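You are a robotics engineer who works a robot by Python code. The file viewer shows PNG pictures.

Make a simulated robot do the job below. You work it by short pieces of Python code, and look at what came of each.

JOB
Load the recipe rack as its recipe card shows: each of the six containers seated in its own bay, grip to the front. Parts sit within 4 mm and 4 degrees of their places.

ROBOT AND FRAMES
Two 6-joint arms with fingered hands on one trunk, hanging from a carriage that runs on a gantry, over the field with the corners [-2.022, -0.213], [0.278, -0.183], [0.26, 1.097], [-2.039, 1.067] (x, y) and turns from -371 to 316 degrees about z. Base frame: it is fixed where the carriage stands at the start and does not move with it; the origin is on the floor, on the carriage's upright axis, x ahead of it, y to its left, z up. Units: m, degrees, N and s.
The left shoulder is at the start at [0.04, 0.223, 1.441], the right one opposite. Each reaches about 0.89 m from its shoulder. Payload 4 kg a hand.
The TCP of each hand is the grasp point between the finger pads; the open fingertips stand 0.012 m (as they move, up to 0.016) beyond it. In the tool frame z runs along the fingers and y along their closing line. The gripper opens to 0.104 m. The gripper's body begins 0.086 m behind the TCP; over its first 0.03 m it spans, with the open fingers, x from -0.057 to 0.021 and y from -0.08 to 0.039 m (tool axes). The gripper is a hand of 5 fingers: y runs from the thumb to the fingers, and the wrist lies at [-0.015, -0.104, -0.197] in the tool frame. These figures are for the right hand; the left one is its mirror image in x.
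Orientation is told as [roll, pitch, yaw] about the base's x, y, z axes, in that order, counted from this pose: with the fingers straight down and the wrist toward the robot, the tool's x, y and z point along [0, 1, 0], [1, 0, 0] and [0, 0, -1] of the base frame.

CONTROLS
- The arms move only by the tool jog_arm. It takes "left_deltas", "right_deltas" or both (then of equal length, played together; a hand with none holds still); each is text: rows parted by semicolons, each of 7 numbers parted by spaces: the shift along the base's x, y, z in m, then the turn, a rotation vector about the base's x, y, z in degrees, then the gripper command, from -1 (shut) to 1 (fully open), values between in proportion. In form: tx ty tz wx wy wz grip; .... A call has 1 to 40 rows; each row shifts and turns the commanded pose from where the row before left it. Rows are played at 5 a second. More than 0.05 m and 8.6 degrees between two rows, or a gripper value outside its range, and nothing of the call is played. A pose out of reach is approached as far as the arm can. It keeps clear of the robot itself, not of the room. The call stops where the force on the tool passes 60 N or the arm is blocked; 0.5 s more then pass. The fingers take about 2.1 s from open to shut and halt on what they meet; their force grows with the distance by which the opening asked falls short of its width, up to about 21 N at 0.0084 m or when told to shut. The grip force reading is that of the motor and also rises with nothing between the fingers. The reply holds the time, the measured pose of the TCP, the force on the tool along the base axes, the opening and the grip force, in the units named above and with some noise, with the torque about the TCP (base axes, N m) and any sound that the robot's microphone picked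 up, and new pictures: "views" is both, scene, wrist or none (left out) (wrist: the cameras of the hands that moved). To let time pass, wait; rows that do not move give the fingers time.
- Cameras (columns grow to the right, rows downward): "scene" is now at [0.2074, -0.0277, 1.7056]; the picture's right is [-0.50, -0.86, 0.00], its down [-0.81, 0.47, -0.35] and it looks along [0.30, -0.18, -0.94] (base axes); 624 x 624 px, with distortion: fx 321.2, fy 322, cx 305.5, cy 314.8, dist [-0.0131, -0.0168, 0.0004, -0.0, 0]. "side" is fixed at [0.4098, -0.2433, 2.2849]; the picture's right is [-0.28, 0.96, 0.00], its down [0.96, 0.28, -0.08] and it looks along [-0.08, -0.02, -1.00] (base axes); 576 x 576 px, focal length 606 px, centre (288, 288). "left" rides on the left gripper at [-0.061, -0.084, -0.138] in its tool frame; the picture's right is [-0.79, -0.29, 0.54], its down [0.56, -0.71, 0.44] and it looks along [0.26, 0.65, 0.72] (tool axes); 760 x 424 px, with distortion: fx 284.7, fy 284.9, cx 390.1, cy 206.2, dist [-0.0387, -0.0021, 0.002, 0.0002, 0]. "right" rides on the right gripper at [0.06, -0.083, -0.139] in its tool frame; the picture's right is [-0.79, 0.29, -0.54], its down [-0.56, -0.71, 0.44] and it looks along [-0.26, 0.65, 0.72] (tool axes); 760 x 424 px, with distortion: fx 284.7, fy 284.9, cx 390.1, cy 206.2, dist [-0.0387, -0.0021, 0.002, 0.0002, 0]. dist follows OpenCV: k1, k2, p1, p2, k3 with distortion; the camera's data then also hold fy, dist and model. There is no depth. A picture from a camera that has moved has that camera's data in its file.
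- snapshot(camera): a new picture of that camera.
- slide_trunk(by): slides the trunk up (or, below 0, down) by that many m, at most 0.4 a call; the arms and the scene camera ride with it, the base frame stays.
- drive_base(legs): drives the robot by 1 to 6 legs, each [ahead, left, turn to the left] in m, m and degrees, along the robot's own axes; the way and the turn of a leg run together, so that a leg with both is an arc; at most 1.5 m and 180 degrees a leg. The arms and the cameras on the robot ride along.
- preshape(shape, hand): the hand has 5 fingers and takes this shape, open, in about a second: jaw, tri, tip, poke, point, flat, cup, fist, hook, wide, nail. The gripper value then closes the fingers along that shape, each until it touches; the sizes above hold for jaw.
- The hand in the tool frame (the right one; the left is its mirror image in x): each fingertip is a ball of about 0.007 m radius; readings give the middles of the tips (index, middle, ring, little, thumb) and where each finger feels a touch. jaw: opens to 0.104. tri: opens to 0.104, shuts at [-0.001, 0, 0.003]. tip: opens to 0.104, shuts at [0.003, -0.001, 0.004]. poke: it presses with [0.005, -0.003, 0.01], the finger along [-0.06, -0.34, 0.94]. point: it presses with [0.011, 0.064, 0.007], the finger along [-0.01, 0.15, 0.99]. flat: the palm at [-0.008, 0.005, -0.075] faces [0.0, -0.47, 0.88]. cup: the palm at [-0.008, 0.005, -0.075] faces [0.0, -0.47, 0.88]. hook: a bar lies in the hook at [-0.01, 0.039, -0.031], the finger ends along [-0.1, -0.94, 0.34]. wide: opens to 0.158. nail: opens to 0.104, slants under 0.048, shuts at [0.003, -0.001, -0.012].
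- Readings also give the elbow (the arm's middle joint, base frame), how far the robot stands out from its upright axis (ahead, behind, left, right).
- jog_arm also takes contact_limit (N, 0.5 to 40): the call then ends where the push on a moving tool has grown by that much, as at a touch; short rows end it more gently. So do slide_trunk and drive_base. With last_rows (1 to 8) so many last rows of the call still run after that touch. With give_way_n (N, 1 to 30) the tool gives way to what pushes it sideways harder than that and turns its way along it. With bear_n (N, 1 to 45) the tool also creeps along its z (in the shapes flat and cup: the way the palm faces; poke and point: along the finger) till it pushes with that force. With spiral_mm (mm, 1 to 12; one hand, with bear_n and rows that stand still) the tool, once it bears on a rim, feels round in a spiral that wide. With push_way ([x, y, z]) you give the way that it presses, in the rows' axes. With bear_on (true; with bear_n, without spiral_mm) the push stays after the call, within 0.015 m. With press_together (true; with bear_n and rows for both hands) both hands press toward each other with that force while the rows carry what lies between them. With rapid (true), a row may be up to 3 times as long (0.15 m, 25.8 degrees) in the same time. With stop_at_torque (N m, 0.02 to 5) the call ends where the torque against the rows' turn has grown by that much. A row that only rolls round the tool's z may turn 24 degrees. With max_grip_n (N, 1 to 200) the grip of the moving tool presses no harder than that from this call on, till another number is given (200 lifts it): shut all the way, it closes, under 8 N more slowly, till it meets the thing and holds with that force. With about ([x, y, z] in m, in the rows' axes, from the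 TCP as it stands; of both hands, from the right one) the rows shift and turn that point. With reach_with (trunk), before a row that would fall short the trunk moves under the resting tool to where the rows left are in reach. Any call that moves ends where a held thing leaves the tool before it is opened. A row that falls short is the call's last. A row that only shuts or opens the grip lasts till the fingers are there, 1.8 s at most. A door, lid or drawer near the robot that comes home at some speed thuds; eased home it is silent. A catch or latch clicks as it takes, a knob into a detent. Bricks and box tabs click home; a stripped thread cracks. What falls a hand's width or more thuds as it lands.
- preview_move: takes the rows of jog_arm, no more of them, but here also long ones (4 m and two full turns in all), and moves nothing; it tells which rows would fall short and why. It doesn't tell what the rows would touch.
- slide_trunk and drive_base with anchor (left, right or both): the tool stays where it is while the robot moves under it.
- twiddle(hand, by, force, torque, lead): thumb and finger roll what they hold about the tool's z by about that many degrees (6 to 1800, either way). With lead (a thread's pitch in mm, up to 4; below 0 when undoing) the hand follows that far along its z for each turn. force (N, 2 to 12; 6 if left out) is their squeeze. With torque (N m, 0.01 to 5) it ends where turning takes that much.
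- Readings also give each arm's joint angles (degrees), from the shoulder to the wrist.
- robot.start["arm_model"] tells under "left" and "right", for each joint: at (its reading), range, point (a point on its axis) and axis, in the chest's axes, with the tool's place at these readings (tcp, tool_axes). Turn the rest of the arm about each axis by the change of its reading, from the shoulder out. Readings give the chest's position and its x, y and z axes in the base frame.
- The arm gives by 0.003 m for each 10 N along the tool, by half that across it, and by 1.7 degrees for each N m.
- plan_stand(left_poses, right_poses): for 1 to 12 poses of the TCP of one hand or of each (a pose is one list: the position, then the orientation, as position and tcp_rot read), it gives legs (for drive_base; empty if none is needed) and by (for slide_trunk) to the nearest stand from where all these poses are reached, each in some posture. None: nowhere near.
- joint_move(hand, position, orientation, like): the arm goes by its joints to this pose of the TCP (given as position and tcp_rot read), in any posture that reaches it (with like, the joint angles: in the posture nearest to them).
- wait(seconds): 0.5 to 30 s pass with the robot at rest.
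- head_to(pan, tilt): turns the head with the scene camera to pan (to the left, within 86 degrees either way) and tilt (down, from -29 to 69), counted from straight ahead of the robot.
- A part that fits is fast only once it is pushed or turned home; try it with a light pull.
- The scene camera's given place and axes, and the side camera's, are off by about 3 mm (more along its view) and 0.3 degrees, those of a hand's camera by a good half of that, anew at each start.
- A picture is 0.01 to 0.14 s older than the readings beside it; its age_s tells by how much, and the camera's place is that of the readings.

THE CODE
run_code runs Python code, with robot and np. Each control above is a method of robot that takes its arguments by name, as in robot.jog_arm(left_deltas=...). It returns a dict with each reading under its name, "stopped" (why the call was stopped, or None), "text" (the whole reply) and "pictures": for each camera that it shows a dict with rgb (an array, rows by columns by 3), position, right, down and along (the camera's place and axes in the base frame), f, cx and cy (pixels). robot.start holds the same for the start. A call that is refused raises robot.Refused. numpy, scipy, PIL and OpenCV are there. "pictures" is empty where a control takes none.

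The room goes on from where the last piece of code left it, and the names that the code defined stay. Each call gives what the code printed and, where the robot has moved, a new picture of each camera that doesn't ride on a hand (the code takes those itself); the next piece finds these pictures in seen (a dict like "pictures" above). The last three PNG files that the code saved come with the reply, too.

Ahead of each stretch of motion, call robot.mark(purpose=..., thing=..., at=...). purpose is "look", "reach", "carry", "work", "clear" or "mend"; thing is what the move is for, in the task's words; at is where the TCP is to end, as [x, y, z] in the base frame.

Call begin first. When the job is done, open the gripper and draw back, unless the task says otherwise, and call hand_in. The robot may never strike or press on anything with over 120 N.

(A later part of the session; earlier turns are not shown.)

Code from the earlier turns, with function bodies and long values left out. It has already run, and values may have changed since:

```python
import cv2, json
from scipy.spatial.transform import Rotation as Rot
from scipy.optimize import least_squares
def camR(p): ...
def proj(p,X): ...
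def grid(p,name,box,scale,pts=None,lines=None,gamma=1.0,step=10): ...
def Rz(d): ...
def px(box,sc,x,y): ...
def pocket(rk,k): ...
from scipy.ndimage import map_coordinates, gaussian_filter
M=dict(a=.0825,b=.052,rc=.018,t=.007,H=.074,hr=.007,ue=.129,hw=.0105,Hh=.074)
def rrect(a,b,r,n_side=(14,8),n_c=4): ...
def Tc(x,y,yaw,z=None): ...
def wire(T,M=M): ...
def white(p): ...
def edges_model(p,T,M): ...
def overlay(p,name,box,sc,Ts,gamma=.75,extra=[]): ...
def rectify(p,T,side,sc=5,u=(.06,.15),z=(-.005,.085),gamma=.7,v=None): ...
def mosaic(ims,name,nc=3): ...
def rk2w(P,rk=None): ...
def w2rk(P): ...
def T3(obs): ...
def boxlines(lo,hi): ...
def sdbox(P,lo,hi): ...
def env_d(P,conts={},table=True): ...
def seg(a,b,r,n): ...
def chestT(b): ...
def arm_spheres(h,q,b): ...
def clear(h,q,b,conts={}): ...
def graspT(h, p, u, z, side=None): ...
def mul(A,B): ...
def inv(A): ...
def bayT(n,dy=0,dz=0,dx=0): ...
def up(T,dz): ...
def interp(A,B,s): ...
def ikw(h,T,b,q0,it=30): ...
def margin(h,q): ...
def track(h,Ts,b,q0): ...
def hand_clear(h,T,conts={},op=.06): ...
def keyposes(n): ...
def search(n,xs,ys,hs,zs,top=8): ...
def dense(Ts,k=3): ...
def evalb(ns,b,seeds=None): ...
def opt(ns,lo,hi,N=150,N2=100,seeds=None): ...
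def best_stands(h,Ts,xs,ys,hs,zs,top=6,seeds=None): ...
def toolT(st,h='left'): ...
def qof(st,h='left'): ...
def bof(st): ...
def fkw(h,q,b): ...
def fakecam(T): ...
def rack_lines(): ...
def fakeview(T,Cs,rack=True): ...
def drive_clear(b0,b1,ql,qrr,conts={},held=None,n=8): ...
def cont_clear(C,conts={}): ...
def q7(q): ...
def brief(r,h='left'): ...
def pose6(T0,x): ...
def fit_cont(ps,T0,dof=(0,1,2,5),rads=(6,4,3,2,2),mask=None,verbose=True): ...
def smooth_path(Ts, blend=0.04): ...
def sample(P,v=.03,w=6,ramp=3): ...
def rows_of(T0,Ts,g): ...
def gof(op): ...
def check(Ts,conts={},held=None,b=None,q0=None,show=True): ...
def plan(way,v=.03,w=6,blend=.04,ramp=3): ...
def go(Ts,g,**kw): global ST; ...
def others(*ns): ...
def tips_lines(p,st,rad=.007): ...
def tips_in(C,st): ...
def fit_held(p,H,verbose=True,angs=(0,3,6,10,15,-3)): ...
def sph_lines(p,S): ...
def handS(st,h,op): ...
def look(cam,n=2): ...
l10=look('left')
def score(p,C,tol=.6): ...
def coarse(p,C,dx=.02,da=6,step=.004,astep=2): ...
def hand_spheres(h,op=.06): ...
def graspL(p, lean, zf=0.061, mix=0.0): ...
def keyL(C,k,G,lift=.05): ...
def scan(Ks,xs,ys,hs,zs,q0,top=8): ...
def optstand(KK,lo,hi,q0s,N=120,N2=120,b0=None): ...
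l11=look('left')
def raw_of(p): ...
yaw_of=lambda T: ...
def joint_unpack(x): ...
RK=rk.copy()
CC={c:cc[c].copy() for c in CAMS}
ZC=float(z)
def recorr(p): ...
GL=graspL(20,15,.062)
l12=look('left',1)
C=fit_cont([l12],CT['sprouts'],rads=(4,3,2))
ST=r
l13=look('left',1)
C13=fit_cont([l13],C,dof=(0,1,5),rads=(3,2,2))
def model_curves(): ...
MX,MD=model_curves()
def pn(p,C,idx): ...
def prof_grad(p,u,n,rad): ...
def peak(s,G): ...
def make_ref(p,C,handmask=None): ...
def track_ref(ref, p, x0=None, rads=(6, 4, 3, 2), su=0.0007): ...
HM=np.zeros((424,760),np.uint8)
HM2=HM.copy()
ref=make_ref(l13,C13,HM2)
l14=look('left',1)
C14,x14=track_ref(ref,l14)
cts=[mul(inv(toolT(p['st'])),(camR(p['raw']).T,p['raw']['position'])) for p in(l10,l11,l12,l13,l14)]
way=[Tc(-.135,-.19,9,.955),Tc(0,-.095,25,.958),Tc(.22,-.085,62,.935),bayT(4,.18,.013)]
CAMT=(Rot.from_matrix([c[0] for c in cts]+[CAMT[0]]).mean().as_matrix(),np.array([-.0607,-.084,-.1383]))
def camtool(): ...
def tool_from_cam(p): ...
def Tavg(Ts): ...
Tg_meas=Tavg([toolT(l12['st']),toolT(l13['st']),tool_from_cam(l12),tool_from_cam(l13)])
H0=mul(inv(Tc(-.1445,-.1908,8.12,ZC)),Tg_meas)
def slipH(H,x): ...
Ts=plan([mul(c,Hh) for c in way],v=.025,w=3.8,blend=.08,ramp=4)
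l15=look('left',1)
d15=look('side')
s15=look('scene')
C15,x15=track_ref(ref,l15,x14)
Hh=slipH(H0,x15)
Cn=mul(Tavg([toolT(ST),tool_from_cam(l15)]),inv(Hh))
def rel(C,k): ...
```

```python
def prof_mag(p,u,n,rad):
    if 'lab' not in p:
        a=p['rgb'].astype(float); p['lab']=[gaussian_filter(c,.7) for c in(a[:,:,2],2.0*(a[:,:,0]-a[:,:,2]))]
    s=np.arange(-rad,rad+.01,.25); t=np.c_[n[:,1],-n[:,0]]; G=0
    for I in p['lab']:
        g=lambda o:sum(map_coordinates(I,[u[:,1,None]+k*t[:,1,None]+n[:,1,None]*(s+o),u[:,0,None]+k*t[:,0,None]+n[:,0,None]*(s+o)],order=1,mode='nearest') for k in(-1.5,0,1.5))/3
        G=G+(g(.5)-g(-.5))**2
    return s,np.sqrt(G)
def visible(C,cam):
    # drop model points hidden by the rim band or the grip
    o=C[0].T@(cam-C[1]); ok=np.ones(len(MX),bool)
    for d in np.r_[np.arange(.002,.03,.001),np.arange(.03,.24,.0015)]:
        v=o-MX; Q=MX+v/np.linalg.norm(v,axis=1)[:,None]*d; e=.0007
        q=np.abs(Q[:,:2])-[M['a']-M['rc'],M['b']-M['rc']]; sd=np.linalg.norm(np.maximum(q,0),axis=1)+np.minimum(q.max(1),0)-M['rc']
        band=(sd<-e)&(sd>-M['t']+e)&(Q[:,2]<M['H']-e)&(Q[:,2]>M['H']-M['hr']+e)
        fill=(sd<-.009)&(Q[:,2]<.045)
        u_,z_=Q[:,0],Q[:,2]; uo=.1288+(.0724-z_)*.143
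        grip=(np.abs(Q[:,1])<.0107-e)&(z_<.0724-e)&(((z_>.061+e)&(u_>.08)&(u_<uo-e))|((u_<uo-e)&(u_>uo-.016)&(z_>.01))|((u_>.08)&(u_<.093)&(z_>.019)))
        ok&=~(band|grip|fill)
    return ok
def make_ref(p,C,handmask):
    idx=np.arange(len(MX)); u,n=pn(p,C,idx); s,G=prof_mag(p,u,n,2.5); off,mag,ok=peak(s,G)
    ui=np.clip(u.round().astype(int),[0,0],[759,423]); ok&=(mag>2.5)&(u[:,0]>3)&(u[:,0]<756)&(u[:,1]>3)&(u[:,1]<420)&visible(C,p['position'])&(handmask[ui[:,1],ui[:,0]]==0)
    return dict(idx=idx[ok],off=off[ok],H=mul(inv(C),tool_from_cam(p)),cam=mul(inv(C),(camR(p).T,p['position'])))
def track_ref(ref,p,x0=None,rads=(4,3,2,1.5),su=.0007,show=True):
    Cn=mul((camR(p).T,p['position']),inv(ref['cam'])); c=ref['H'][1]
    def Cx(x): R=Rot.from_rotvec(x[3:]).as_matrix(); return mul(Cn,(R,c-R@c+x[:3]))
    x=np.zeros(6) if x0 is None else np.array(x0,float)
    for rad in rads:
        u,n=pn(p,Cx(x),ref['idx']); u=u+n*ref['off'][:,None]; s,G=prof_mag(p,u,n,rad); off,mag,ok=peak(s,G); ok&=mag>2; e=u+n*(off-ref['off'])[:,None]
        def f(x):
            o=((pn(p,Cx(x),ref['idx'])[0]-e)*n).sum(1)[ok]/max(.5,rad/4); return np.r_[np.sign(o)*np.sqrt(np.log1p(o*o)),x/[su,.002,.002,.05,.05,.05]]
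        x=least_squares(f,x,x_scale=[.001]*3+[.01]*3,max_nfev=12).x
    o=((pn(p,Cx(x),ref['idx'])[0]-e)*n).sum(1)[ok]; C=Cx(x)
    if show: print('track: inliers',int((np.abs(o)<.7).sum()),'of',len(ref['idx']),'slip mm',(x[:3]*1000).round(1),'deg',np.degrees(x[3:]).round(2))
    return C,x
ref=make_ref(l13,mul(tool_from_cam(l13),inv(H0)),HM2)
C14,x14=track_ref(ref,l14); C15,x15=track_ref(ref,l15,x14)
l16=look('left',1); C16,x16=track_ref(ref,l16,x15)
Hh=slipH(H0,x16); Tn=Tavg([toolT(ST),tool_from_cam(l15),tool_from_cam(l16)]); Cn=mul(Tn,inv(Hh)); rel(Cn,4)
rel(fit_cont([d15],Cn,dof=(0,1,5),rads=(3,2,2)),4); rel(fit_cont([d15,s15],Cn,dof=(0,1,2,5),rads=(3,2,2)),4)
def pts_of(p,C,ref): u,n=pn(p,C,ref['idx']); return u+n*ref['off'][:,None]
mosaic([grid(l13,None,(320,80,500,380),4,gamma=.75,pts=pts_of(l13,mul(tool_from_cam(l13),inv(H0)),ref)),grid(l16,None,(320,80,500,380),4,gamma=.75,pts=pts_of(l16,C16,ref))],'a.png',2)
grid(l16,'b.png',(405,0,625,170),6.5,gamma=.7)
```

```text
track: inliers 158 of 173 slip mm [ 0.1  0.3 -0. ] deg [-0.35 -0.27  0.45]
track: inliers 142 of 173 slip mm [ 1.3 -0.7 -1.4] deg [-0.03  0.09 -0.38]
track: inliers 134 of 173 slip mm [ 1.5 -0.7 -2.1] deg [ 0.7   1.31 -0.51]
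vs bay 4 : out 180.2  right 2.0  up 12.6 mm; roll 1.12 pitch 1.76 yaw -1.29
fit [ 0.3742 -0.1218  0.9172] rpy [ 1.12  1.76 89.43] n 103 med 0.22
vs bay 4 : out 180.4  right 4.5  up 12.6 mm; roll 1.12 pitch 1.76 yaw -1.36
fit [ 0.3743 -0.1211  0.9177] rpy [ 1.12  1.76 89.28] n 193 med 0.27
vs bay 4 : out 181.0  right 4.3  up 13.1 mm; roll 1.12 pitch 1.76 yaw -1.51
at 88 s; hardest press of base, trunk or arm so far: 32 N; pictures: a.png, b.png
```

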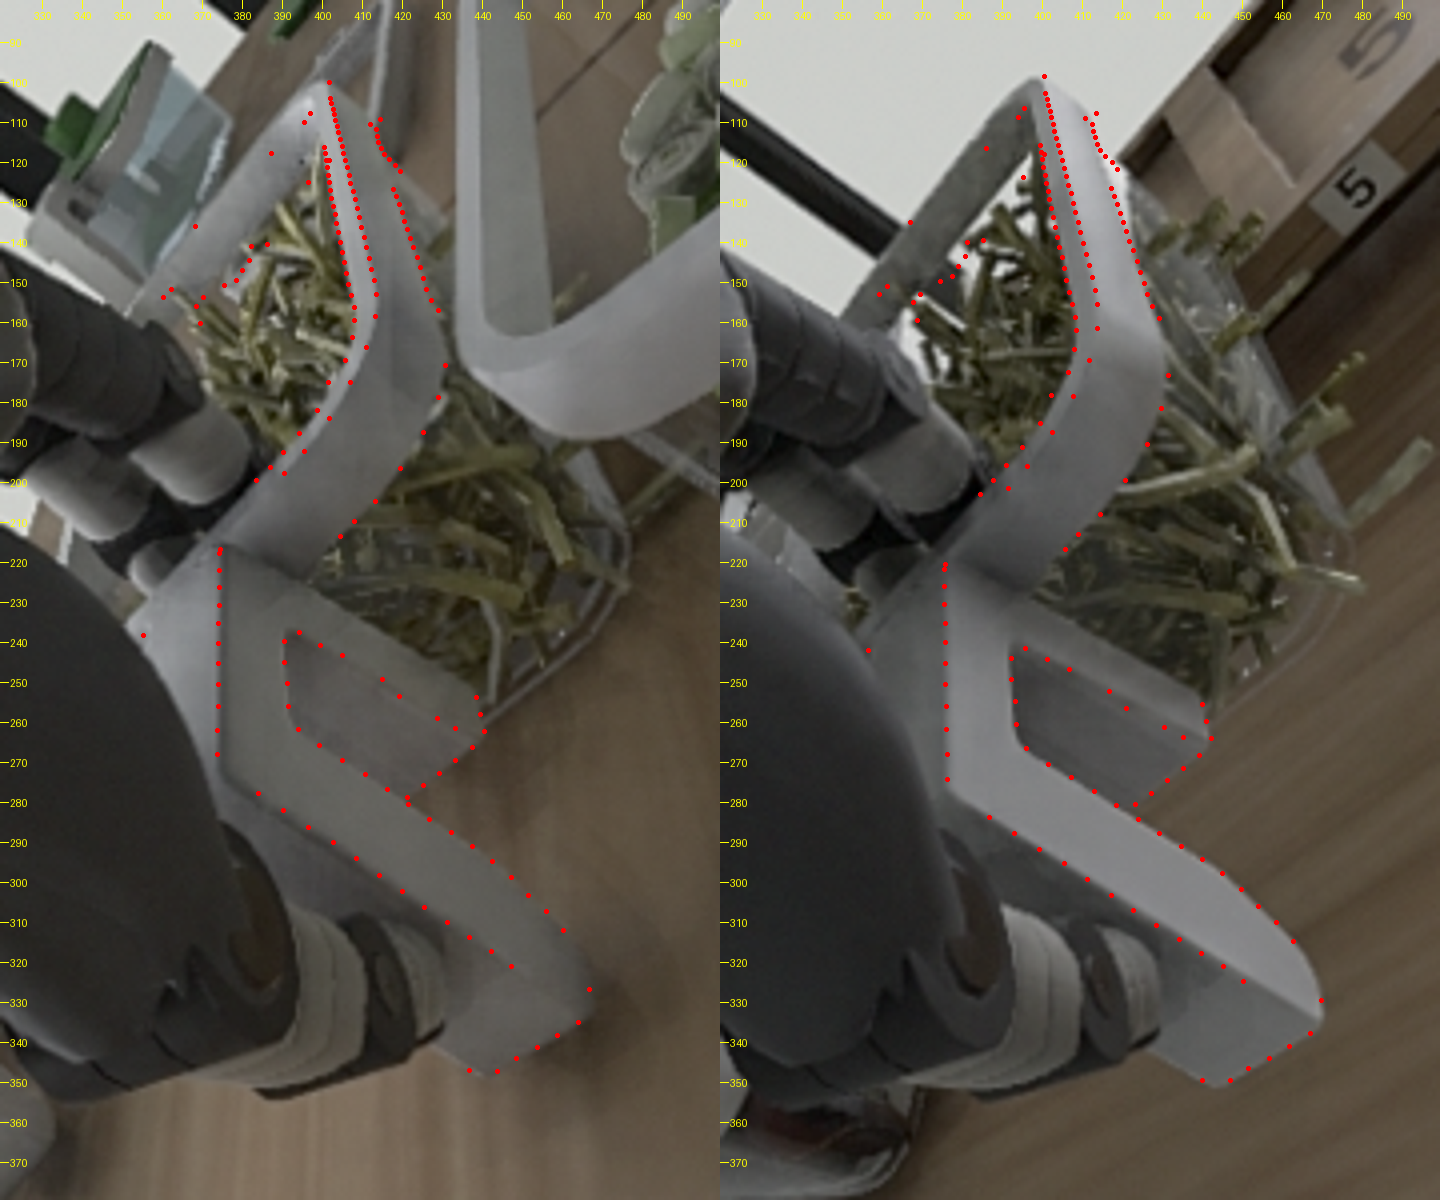

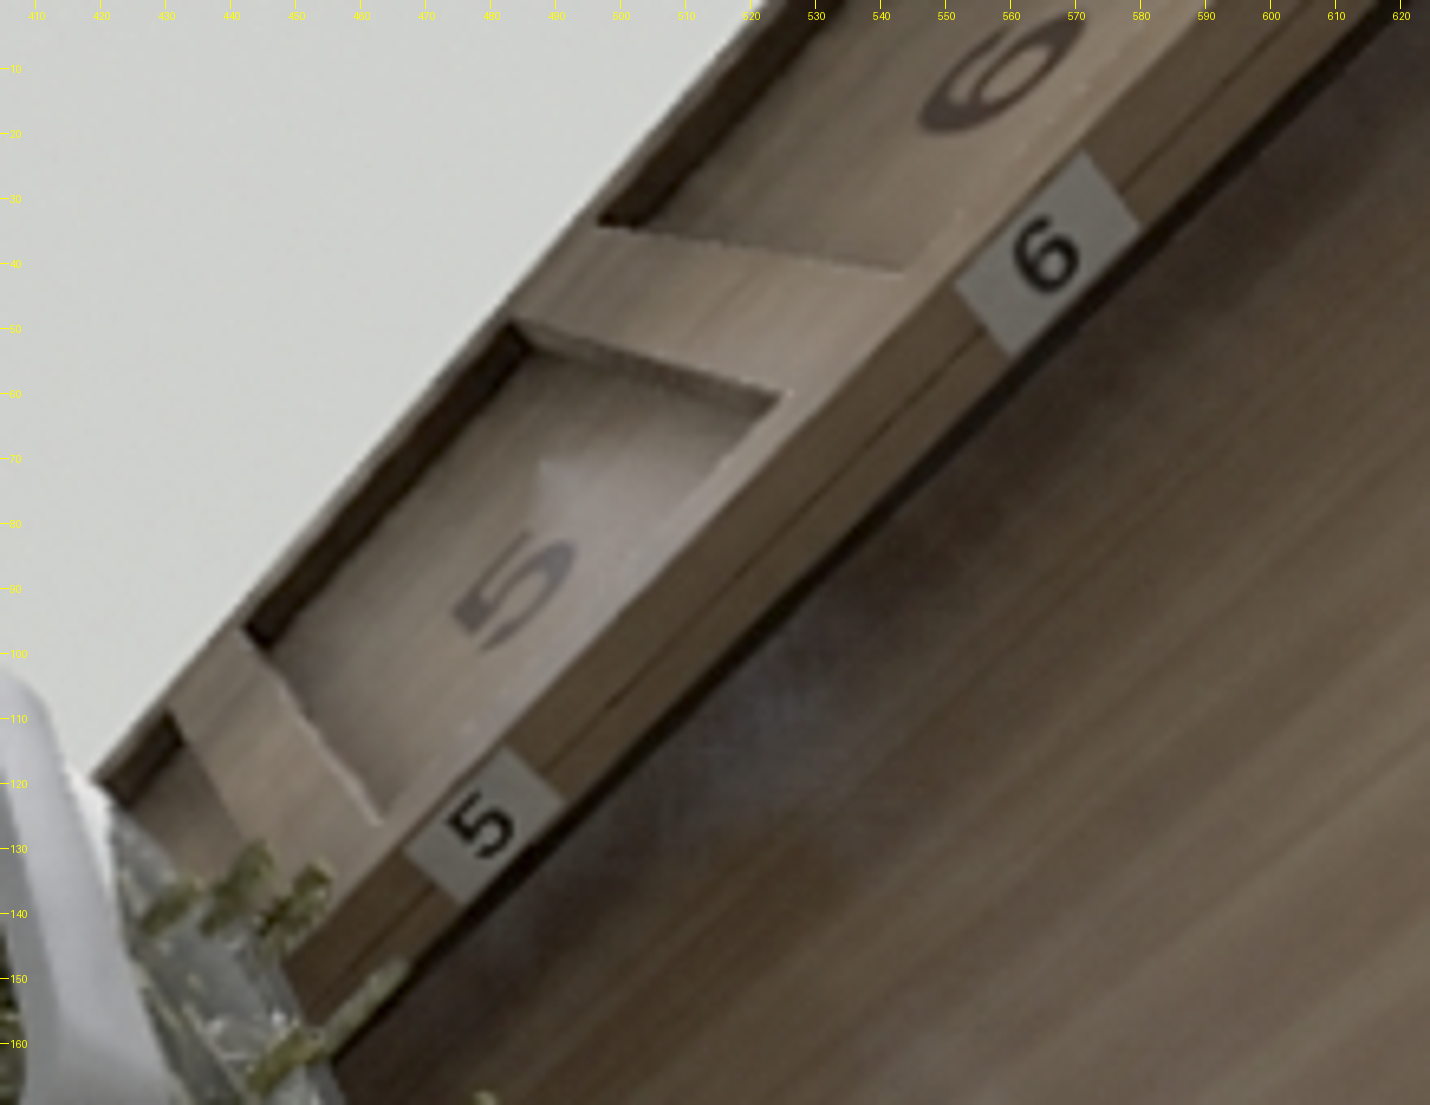

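```python
l17=look('left',1); C17,x17=track_ref(ref,l17,x16,rads=(4,2.5,1.5))
Hh=slipH(H0,x17); bias=.0015
Ts=plan([mul(bayT(4,.15,.011,bias),Hh),mul(bayT(4,0,.009,bias),Hh)],v=.022,w=2,blend=.02,ramp=3)
r=go(Ts,-1)
l18=look('left',1); C18,x18=track_ref(ref,l18,x17,rads=(4,2.5,1.5)); Hh=slipH(H0,x18)
Cn=mul(Tavg([toolT(ST),tool_from_cam(l18)]),inv(Hh)); D=rel(Cn,4)
if r['stopped'] is None and abs(r['left_contact_force'][1])<3:
    Ts=plan([mul(bayT(4,0,.003,bias),Hh),mul(bayT(4,0,-.014,bias),Hh)],v=.005,w=1,blend=0,ramp=1)
    r=go(Ts,-1,contact_limit=4)
    l19=look('left',1); s19=look('scene',1); C19,x19=track_ref(ref,l19,x18,rads=(4,2.5,1.5)); Hh=slipH(H0,x19)
    Cn=mul(Tavg([toolT(ST),tool_from_cam(l19)]),inv(Hh)); D=rel(Cn,4)
    overlay(l19,'a.png',(280,0,660,400),3,[Cn],extra=rack_lines()[3:]); grid(l19,'b.png',(280,0,660,400),3,gamma=.7); overlay(s19,'c.png',(140,170,300,310),7,[Cn],extra=rack_lines()[3:])
```

```text
track: inliers 139 of 173 slip mm [ 1.6 -0.7 -2.4] deg [ 0.56  2.04 -0.68]
t 95.4 stopped: None | pos [0.3784, -0.198, 0.9685] rot [15.7, -18.2, -88.5] F [0.7, -0.1, -3.8] M [0.3, 0.01, 0.01] open 0.0504 20.8 q [20.5, 31.3, 0.0, 73.1, 0.8, -44.9, 16.6] base [-0.0367, 0.5471, -105.9] 1.3497
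    left_touch: [[-0.0081, 0.0301, 0.0028], [0.0102, 0.0318, 0.004], -, -, [0.0008, -0.0314, 0.0048]]
    left joints allow a turn about the tool's z of: [80.0, -100.0]
   err mm [-0.8 -0.9  0.5] deg [-0.31 -0.23  0.01]
track: inliers 127 of 173 slip mm [ 1.7 -0.7 -2.8] deg [ 1.59  2.94 -0.93]
vs bay 4 : out -1.8  right 0.7  up 11.4 mm; roll 0.84 pitch 1.19 yaw -0.18
t 98.1 stopped: stopped in row 5 (left hand): the force on the tool changed by as much as was asked; the commanded pose now lies on the row's line, as far along as the tool got | pos [0.3795, -0.1976, 0.9558] rot [16.6, -17.2, -88.2] F [-0.2, 0.3, 0.1] M [0.07, 0.02, -0.02] open 0.0499 20.8 q [21.0, 30.2, 0.0, 70.8, -1.1, -44.1, 16.7] base [-0.0367, 0.5471, -105.9] 1.3497
    left_touch: [[-0.0079, 0.0289, 0.0033], [0.0095, 0.0295, 0.0029], -, -, [0.0, -0.0321, 0.0047]]
    left joints allow a turn about the tool's z of: [80.0, -100.0]
    stopped in row 5 (left hand): the force on the tool changed by as much as was asked; the commanded pose now lies on the row's line, as far along as the tool got
   err mm [ 0.3 -0.3 10.5] deg [-0.2  -0.04  0.35]
track: inliers 129 of 173 slip mm [ 1.5 -0.8 -3. ] deg [ 4.34  4.11 -1.52]
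vs bay 4 : out -1.8  right 1.7  up -1.3 mm; roll 2.76 pitch 1.32 yaw -0.18
at 99 s; hardest press of base, trunk or arm so far: 32 N; pictures: scene, side, a.png, b.png, c.png
```

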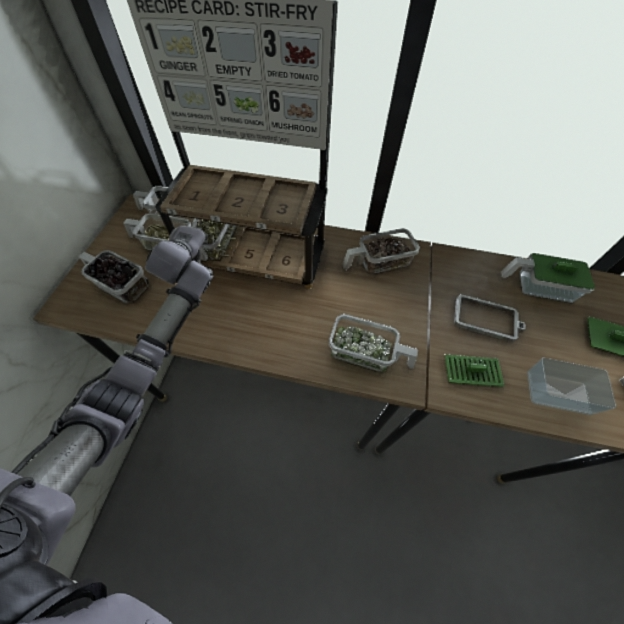

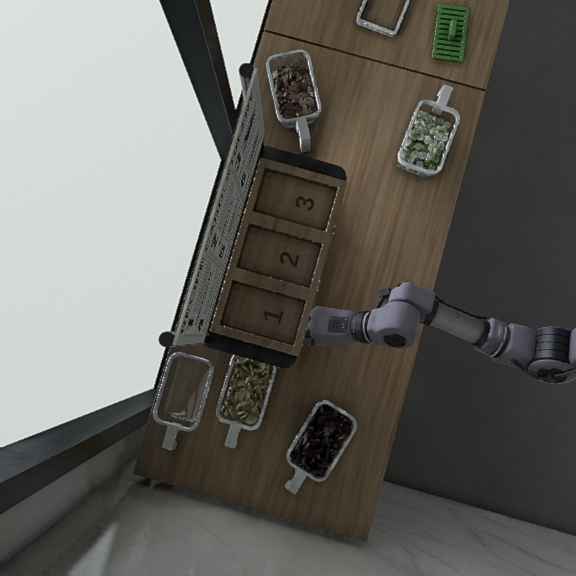

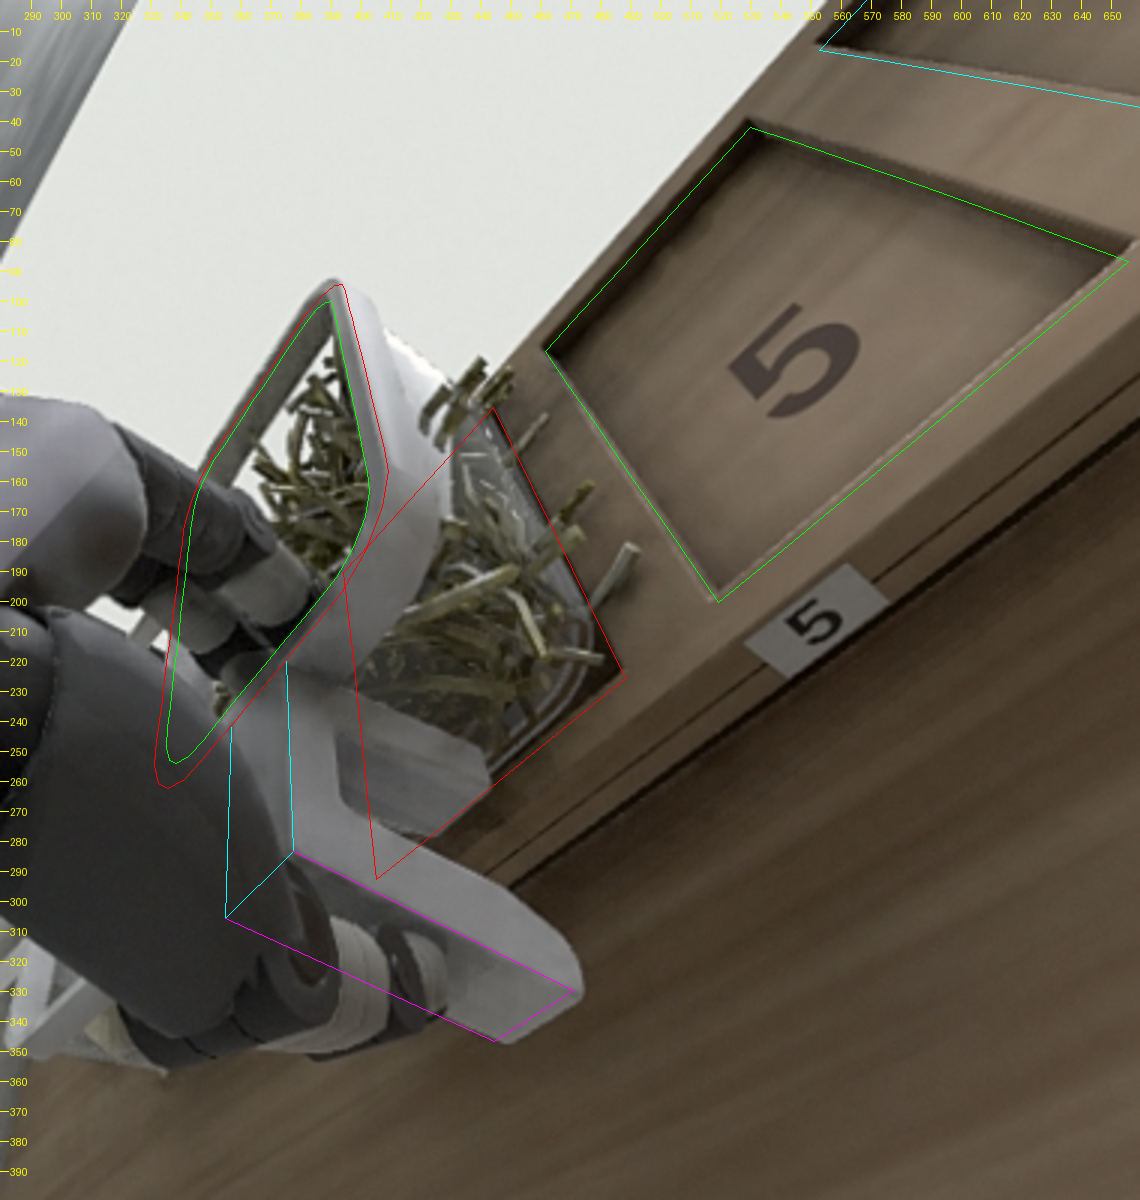

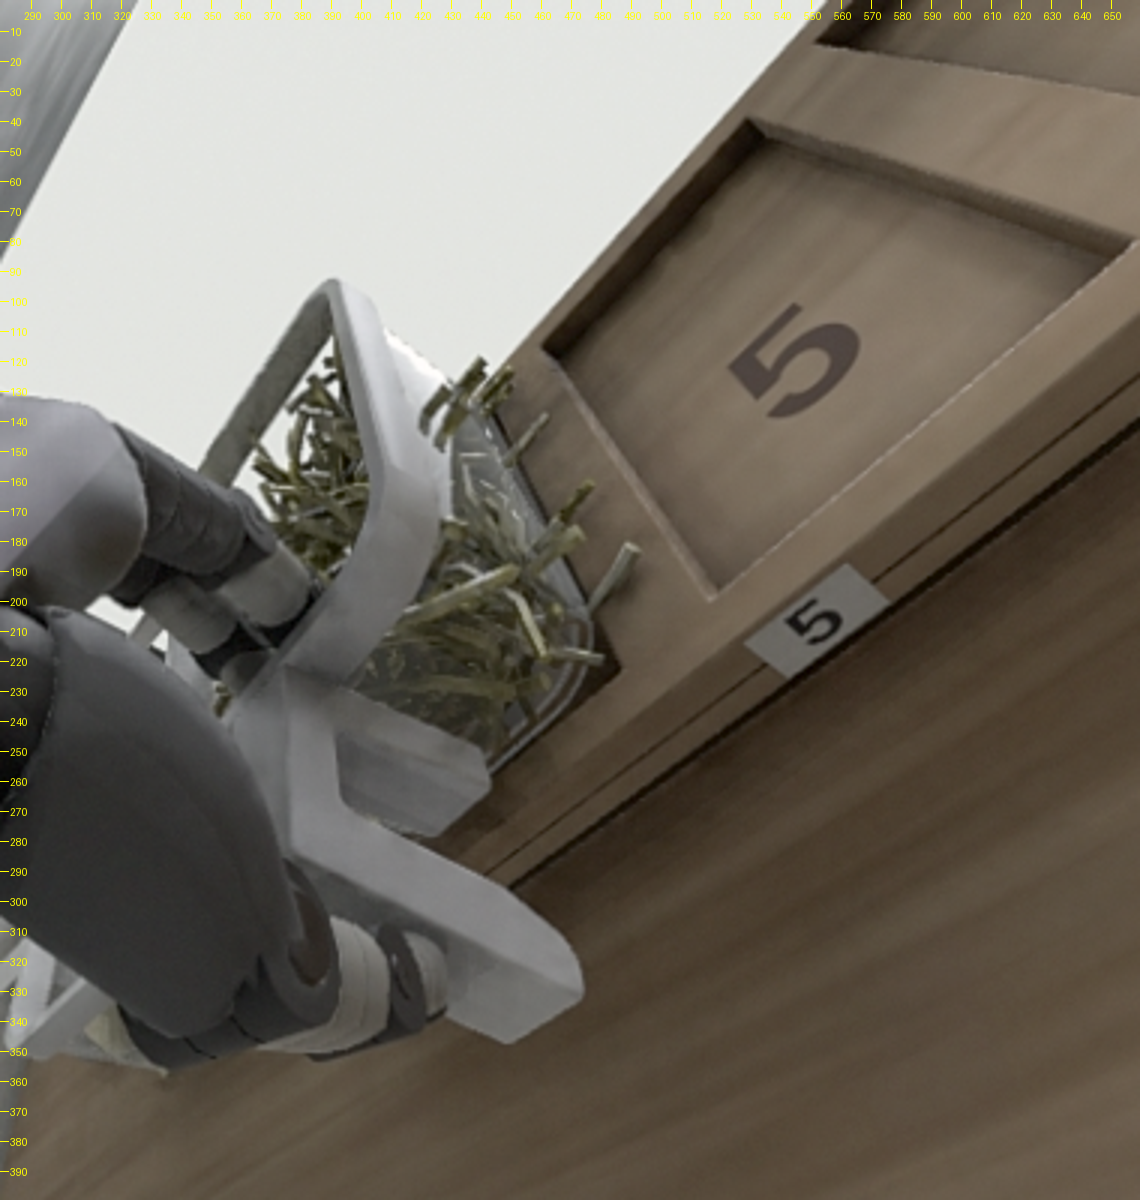

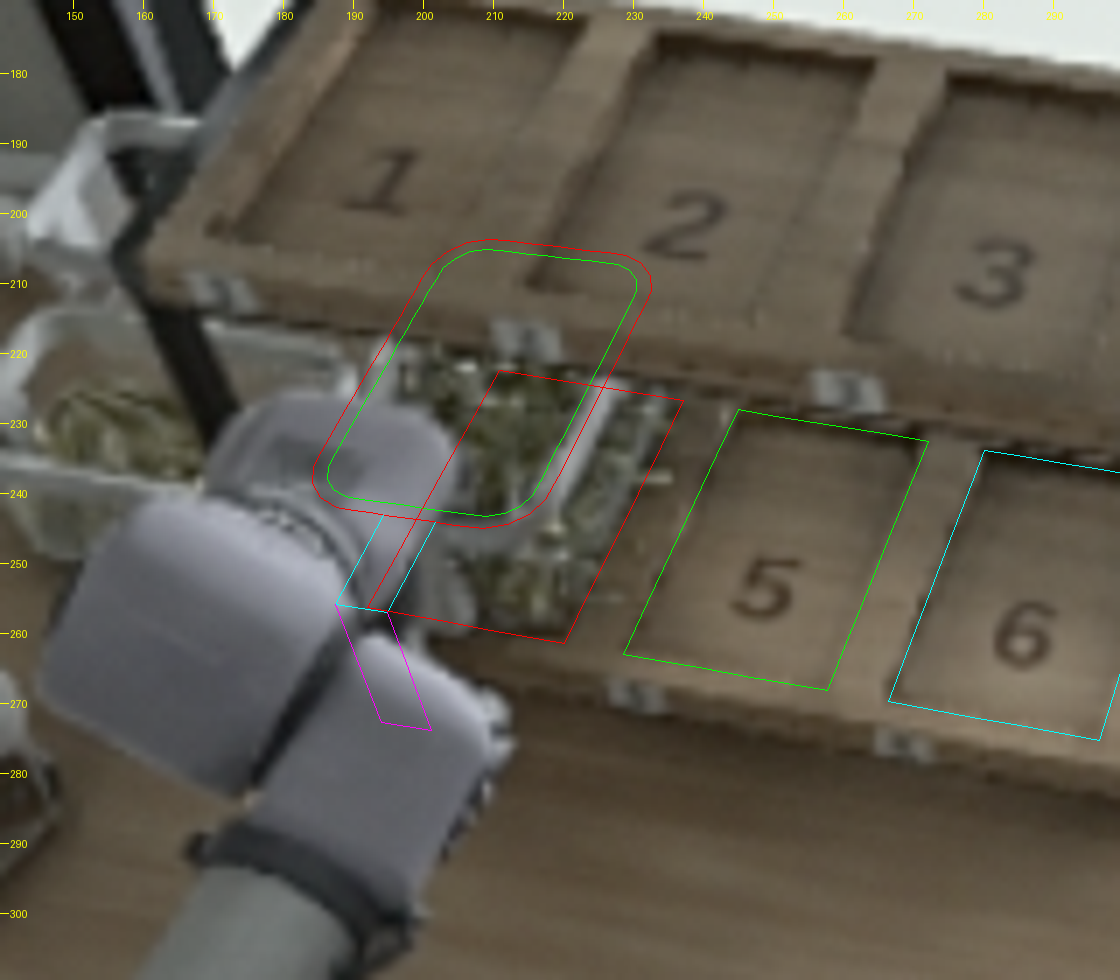

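```python
def pocket_shift(p,items,box,sc):
    obs=[(k,px(box,sc,*v)) for k,v in items.items()]
    f=lambda d:np.r_[np.concatenate([(proj(p,pocket(RK,k)+Rz(RK[2])@d[:3]+np.cross(d[3:],pocket(RK,k)-p['position']))[0]-u)/.6 for k,u in obs]),d[3:]/.002]
    s=least_squares(f,np.zeros(6),x_scale=.001); print('pocket shift mm (left,out,up)',(s.x[:3]*1000).round(1),np.degrees(s.x[3:]).round(2),'res',(s.fun[:-3]*.6).round(1)); return s.x
d=pocket_shift(l19,{'5BL':(541,347),'5BR':(748,118),'5FR':(1137,238),'5FL':(711,601),'6BL':(815,43),'4FR':(621,667)},(280,0),3)
d=pocket_shift(l16,{'5BL':(240,628),'5BR':(510,317),'5FR':(790,394),'5FL':(380,826),'6BL':(594,224),'6FL':(908,275),'4BR':(168,708)},(405,0),6.5)
rel(C19,4)
l20=look('left',1); C20,x20=track_ref(ref,l20,x19,rads=(4,2.5,1.5)); rel(C20,4)
grid(l20,'a.png',(400,110,520,290),7,gamma=.6)
```

```text
pocket shift mm (left,out,up) [-1.8  1.8  4.9] [ 0.15 -0.04  0.18] res [-0.3 -0.6 -0.3 -0.5 -1.   1.3  1.2 -2.   0.8 -1.3 -0.4  2.1]
pocket shift mm (left,out,up) [1.6 3.5 5.2] [-0.03 -0.01 -0.01] res [-0.1  0.2  0.   0.4 -1.3  1.6  0.4 -0.9  0.4 -0.4  0.8 -1.2 -0.1  0.6]
vs bay 4 : out -1.9  right 2.7  up -1.6 mm; roll 2.80 pitch 1.24 yaw -0.21
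track: inliers 131 of 173 slip mm [ 1.5 -1.1 -3.4] deg [ 4.61  4.97 -1.75]
vs bay 4 : out -2.5  right 2.9  up -0.6 mm; roll 3.00 pitch 2.05 yaw -0.43
at 104 s; hardest press of base, trunk or arm so far: 32 N; pictures: a.png
```

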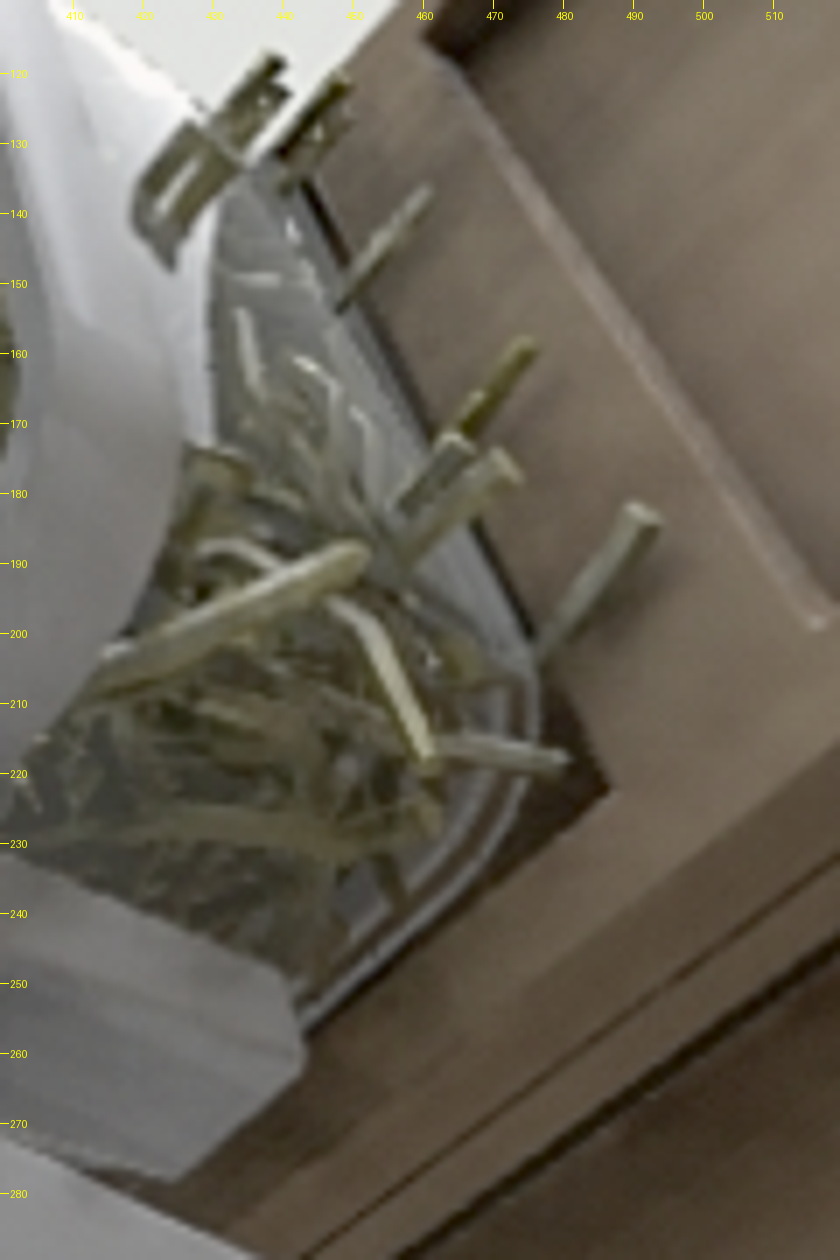

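```python
r=robot.jog_arm(left_deltas='0.001 0.0015 0 0 0 0 -1; 0.001 0.0015 -0.001 0 0 0 -1; 0 0 -0.002 0 0 0 -1; 0 0 -0.002 0 0 0 -1; 0 0 -0.002 0 0 0 -1',contact_limit=5); ST=r; brief(r)
l21=look('left',1); C21,x21=track_ref(ref,l21,x20,rads=(6,4,2.5,1.5)); rel(C21,4)
overlay(l21,'a.png',(280,0,660,400),3,[C21]); grid(l21,'b.png',(400,110,520,290),7,gamma=.6)
```

```text
t 109.6 stopped: stopped in row 5 (left hand): the force on the tool changed by as much as was asked; the commanded pose now lies on the row's line, as far along as the tool got | pos [0.3807, -0.195, 0.9522] rot [16.7, -17.3, -88.5] F [1.2, -0.1, 0.6] M [0.16, -0.02, -0.05] open 0.0491 20.7 q [20.2, 30.5, 0.0, 71.1, -1.1, -43.7, 16.9] base [-0.0367, 0.5471, -105.9] 1.3497
    left_touch: [[-0.0078, 0.0287, 0.0041], [0.01, 0.0301, 0.0029], -, -, [0.0019, -0.0314, 0.0052]]
    left joints allow a turn about the tool's z of: [80.0, -100.0]
    stopped in row 5 (left hand): the force on the tool changed by as much as was asked; the commanded pose now lies on the row's line, as far along as the tool got
track: inliers 126 of 173 slip mm [ 1.5 -1.4 -3.8] deg [ 3.52  6.08 -2.19]
vs bay 4 : out -0.6  right -0.8  up -1.4 mm; roll 1.81 pitch 3.19 yaw -1.06
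at 110 s; hardest press of base, trunk or arm so far: 32 N; pictures: scene, side, a.png, b.png
```

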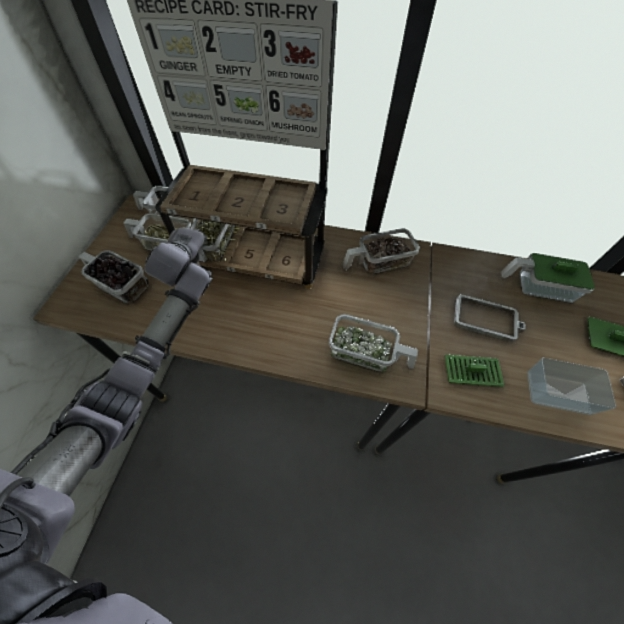

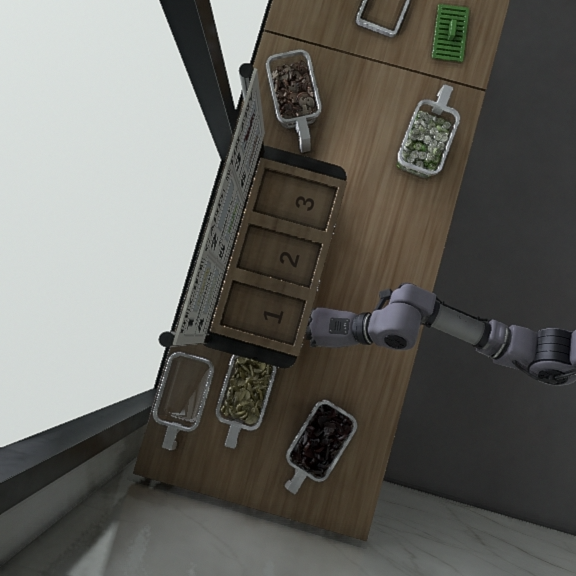

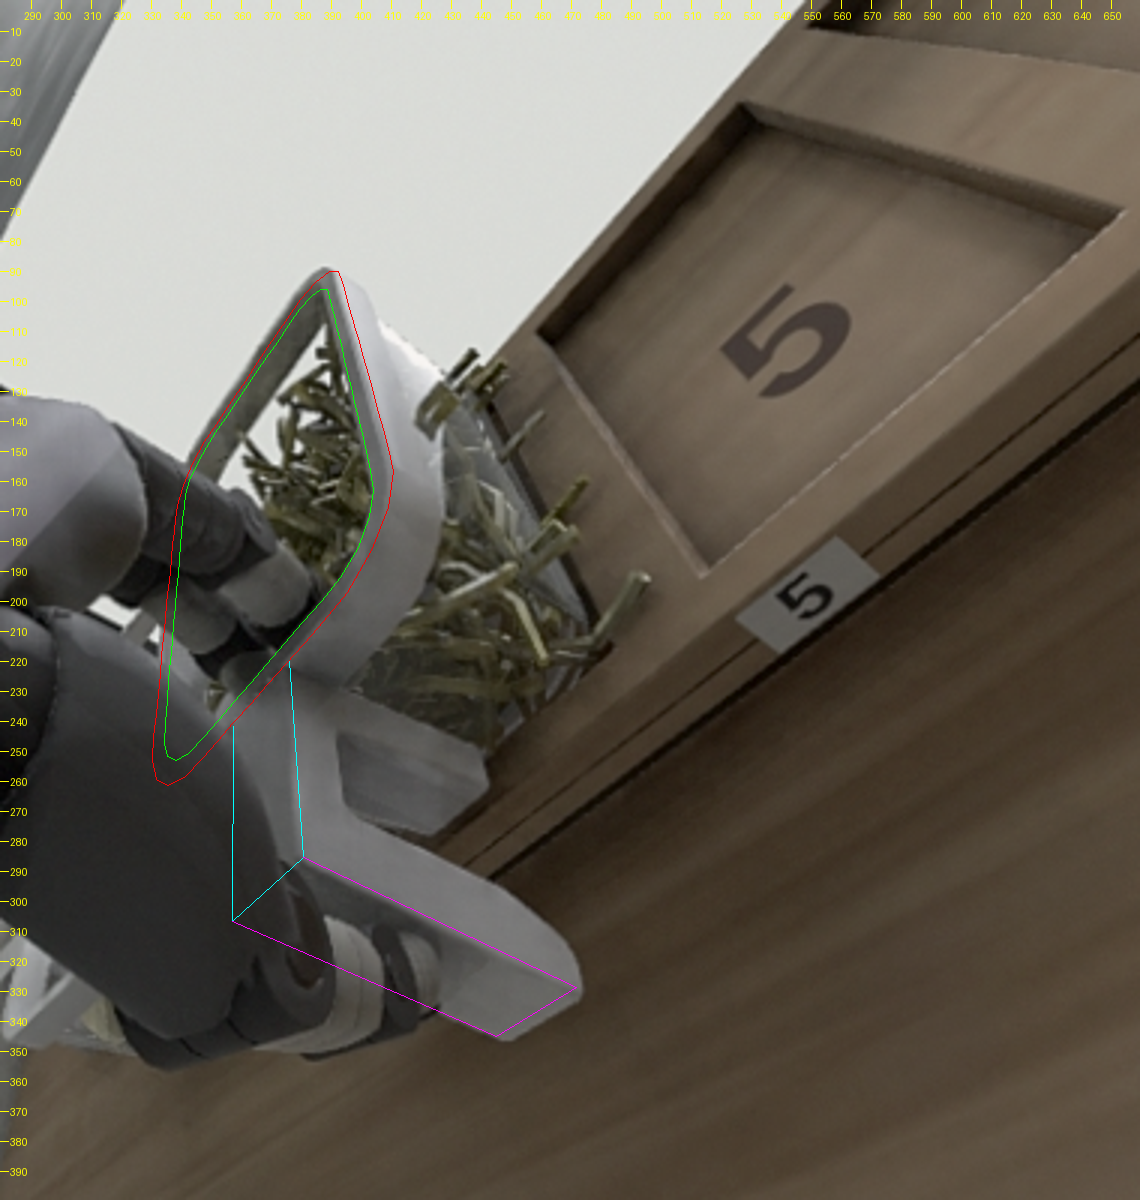

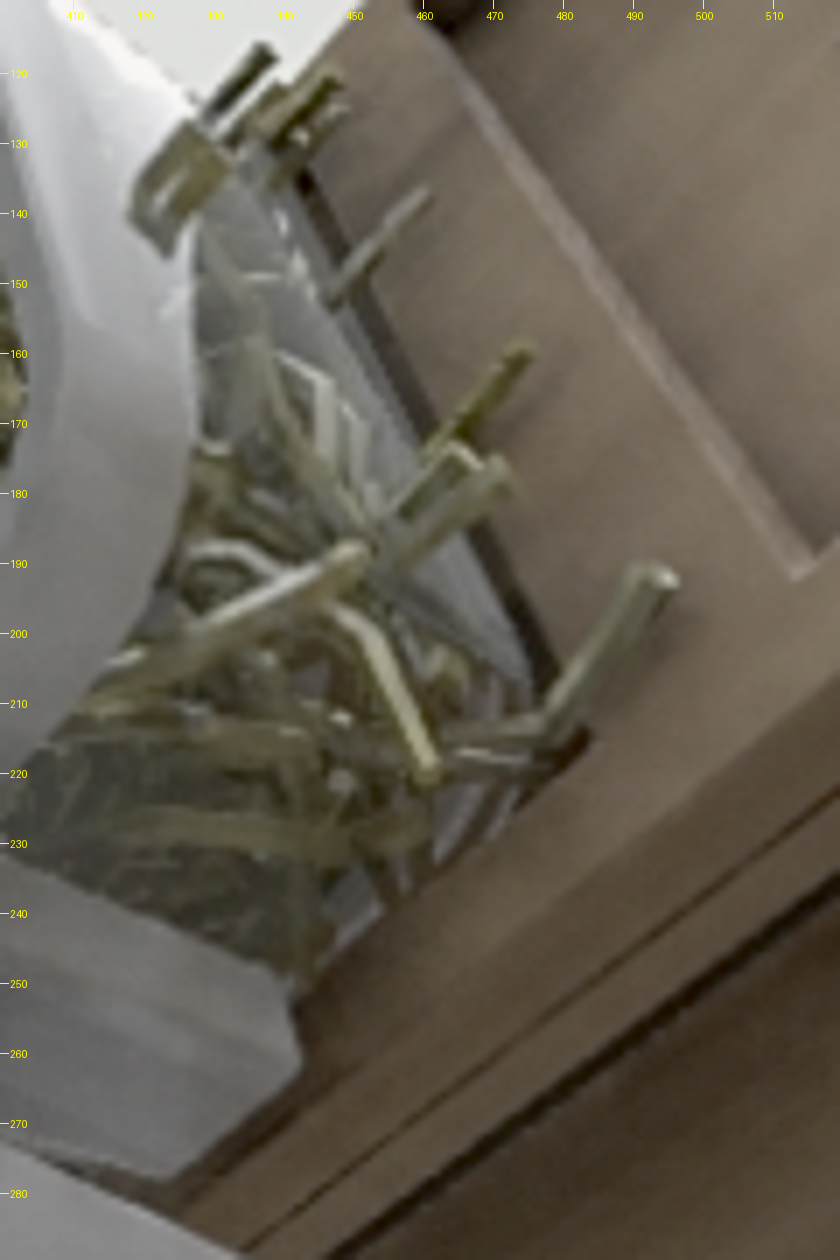

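```python
l22=look('left',1); C22,x22=track_ref(ref,l22,x21,rads=(4,2.5,1.5)); D=rel(C22,4)
Tn=toolT(ST); Hn=mul(inv(C22),tool_from_cam(l22)); Cn=mul(Tn,inv(Hn))
e=Rot.from_matrix(D[0]).as_euler('xyz',degrees=True); Rn=bayT(4)[0]@Rz(e[2]*.5)
pv=np.array([.068,0,0]); piv=Cn[0]@pv+Cn[1]+[0,0,-.001]; Ct=(Rn,piv-Rn@pv)
Ts=plan([mul(Ct,Hn)],v=.004,w=1,ramp=1)
r=go(Ts,-1,contact_limit=8)
l23=look('left',1); C23,x23=track_ref(ref,l23,x22,rads=(4,2.5,1.5)); D=rel(C23,4)
robot.mark(purpose='clear',thing='bean sprouts container',at=[.38,-.12,1.02])
g=gof(.074)
r=robot.jog_arm(left_deltas=f'0 0 0 0 0 0 {g}; 0 0 0 0 0 0 {g}'); ST=r; brief(r)
l24=look('left',1); C24,x24=track_ref(ref,l24,x23,rads=(8,6,4,2.5,1.5),su=.005); D=rel(C24,4)
overlay(l24,'a.png',(280,0,660,400),3,[C24]); grid(l24,'b.png',(400,110,520,290),7,gamma=.6)
```

```text
track: inliers 125 of 173 slip mm [ 1.3 -1.4 -4.2] deg [ 4.73  6.98 -2.14]
vs bay 4 : out -2.0  right -0.0  up 0.7 mm; roll 3.05 pitch 4.22 yaw -0.88
t 117.0 stopped: None | pos [0.3792, -0.1988, 0.9544] rot [19.4, -13.0, -88.3] F [3.3, 0.1, 1.6] M [-0.01, 0.0, 0.03] open 0.0482 21.5 q [24.3, 28.5, 0.0, 68.4, -3.0, -48.9, 13.0] base [-0.0367, 0.5471, -105.9] 1.3497
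    left_touch: [[-0.0085, 0.0277, 0.0032], [0.0102, 0.0301, 0.0036], -, -, [0.0027, -0.0313, 0.0047]]
    left joints allow a turn about the tool's z of: [70.0, -90.0]
   err mm [1.8 0.4 0.3] deg [-0.02  0.47  0.24]
track: inliers 125 of 173 slip mm [ 1.1 -1.8 -4.5] deg [ 6.53  7.05 -1.73]
vs bay 4 : out -2.0  right 0.2  up -5.6 mm; roll 2.18 pitch 0.05 yaw 0.37
t 119.4 stopped: None | pos [0.3773, -0.1991, 0.9559] rot [19.4, -13.1, -88.4] F [0.2, 0.1, 0.8] M [0.0, 0.0, -0.01] open 0.0744 0.0 q [24.3, 28.6, 0.0, 68.4, -2.9, -48.7, 12.9] base [-0.0367, 0.5471, -105.9] 1.3497
    left_mean force: [0.69, 0.37, 0.59]
    right_mean force: [0.29, -0.26, 0.28]
    left joints allow a turn about the tool's z of: [70.0, -90.0]
track: inliers 115 of 173 slip mm [ 3.9 -2.5 -0.8] deg [ 6.79  6.54 -2.58]
vs bay 4 : out 1.7  right 1.0  up -3.4 mm; roll 2.52 pitch -0.38 yaw -0.43
at 120 s; hardest press of base, trunk or arm so far: 32 N; pictures: scene, side, a.png, b.png
```

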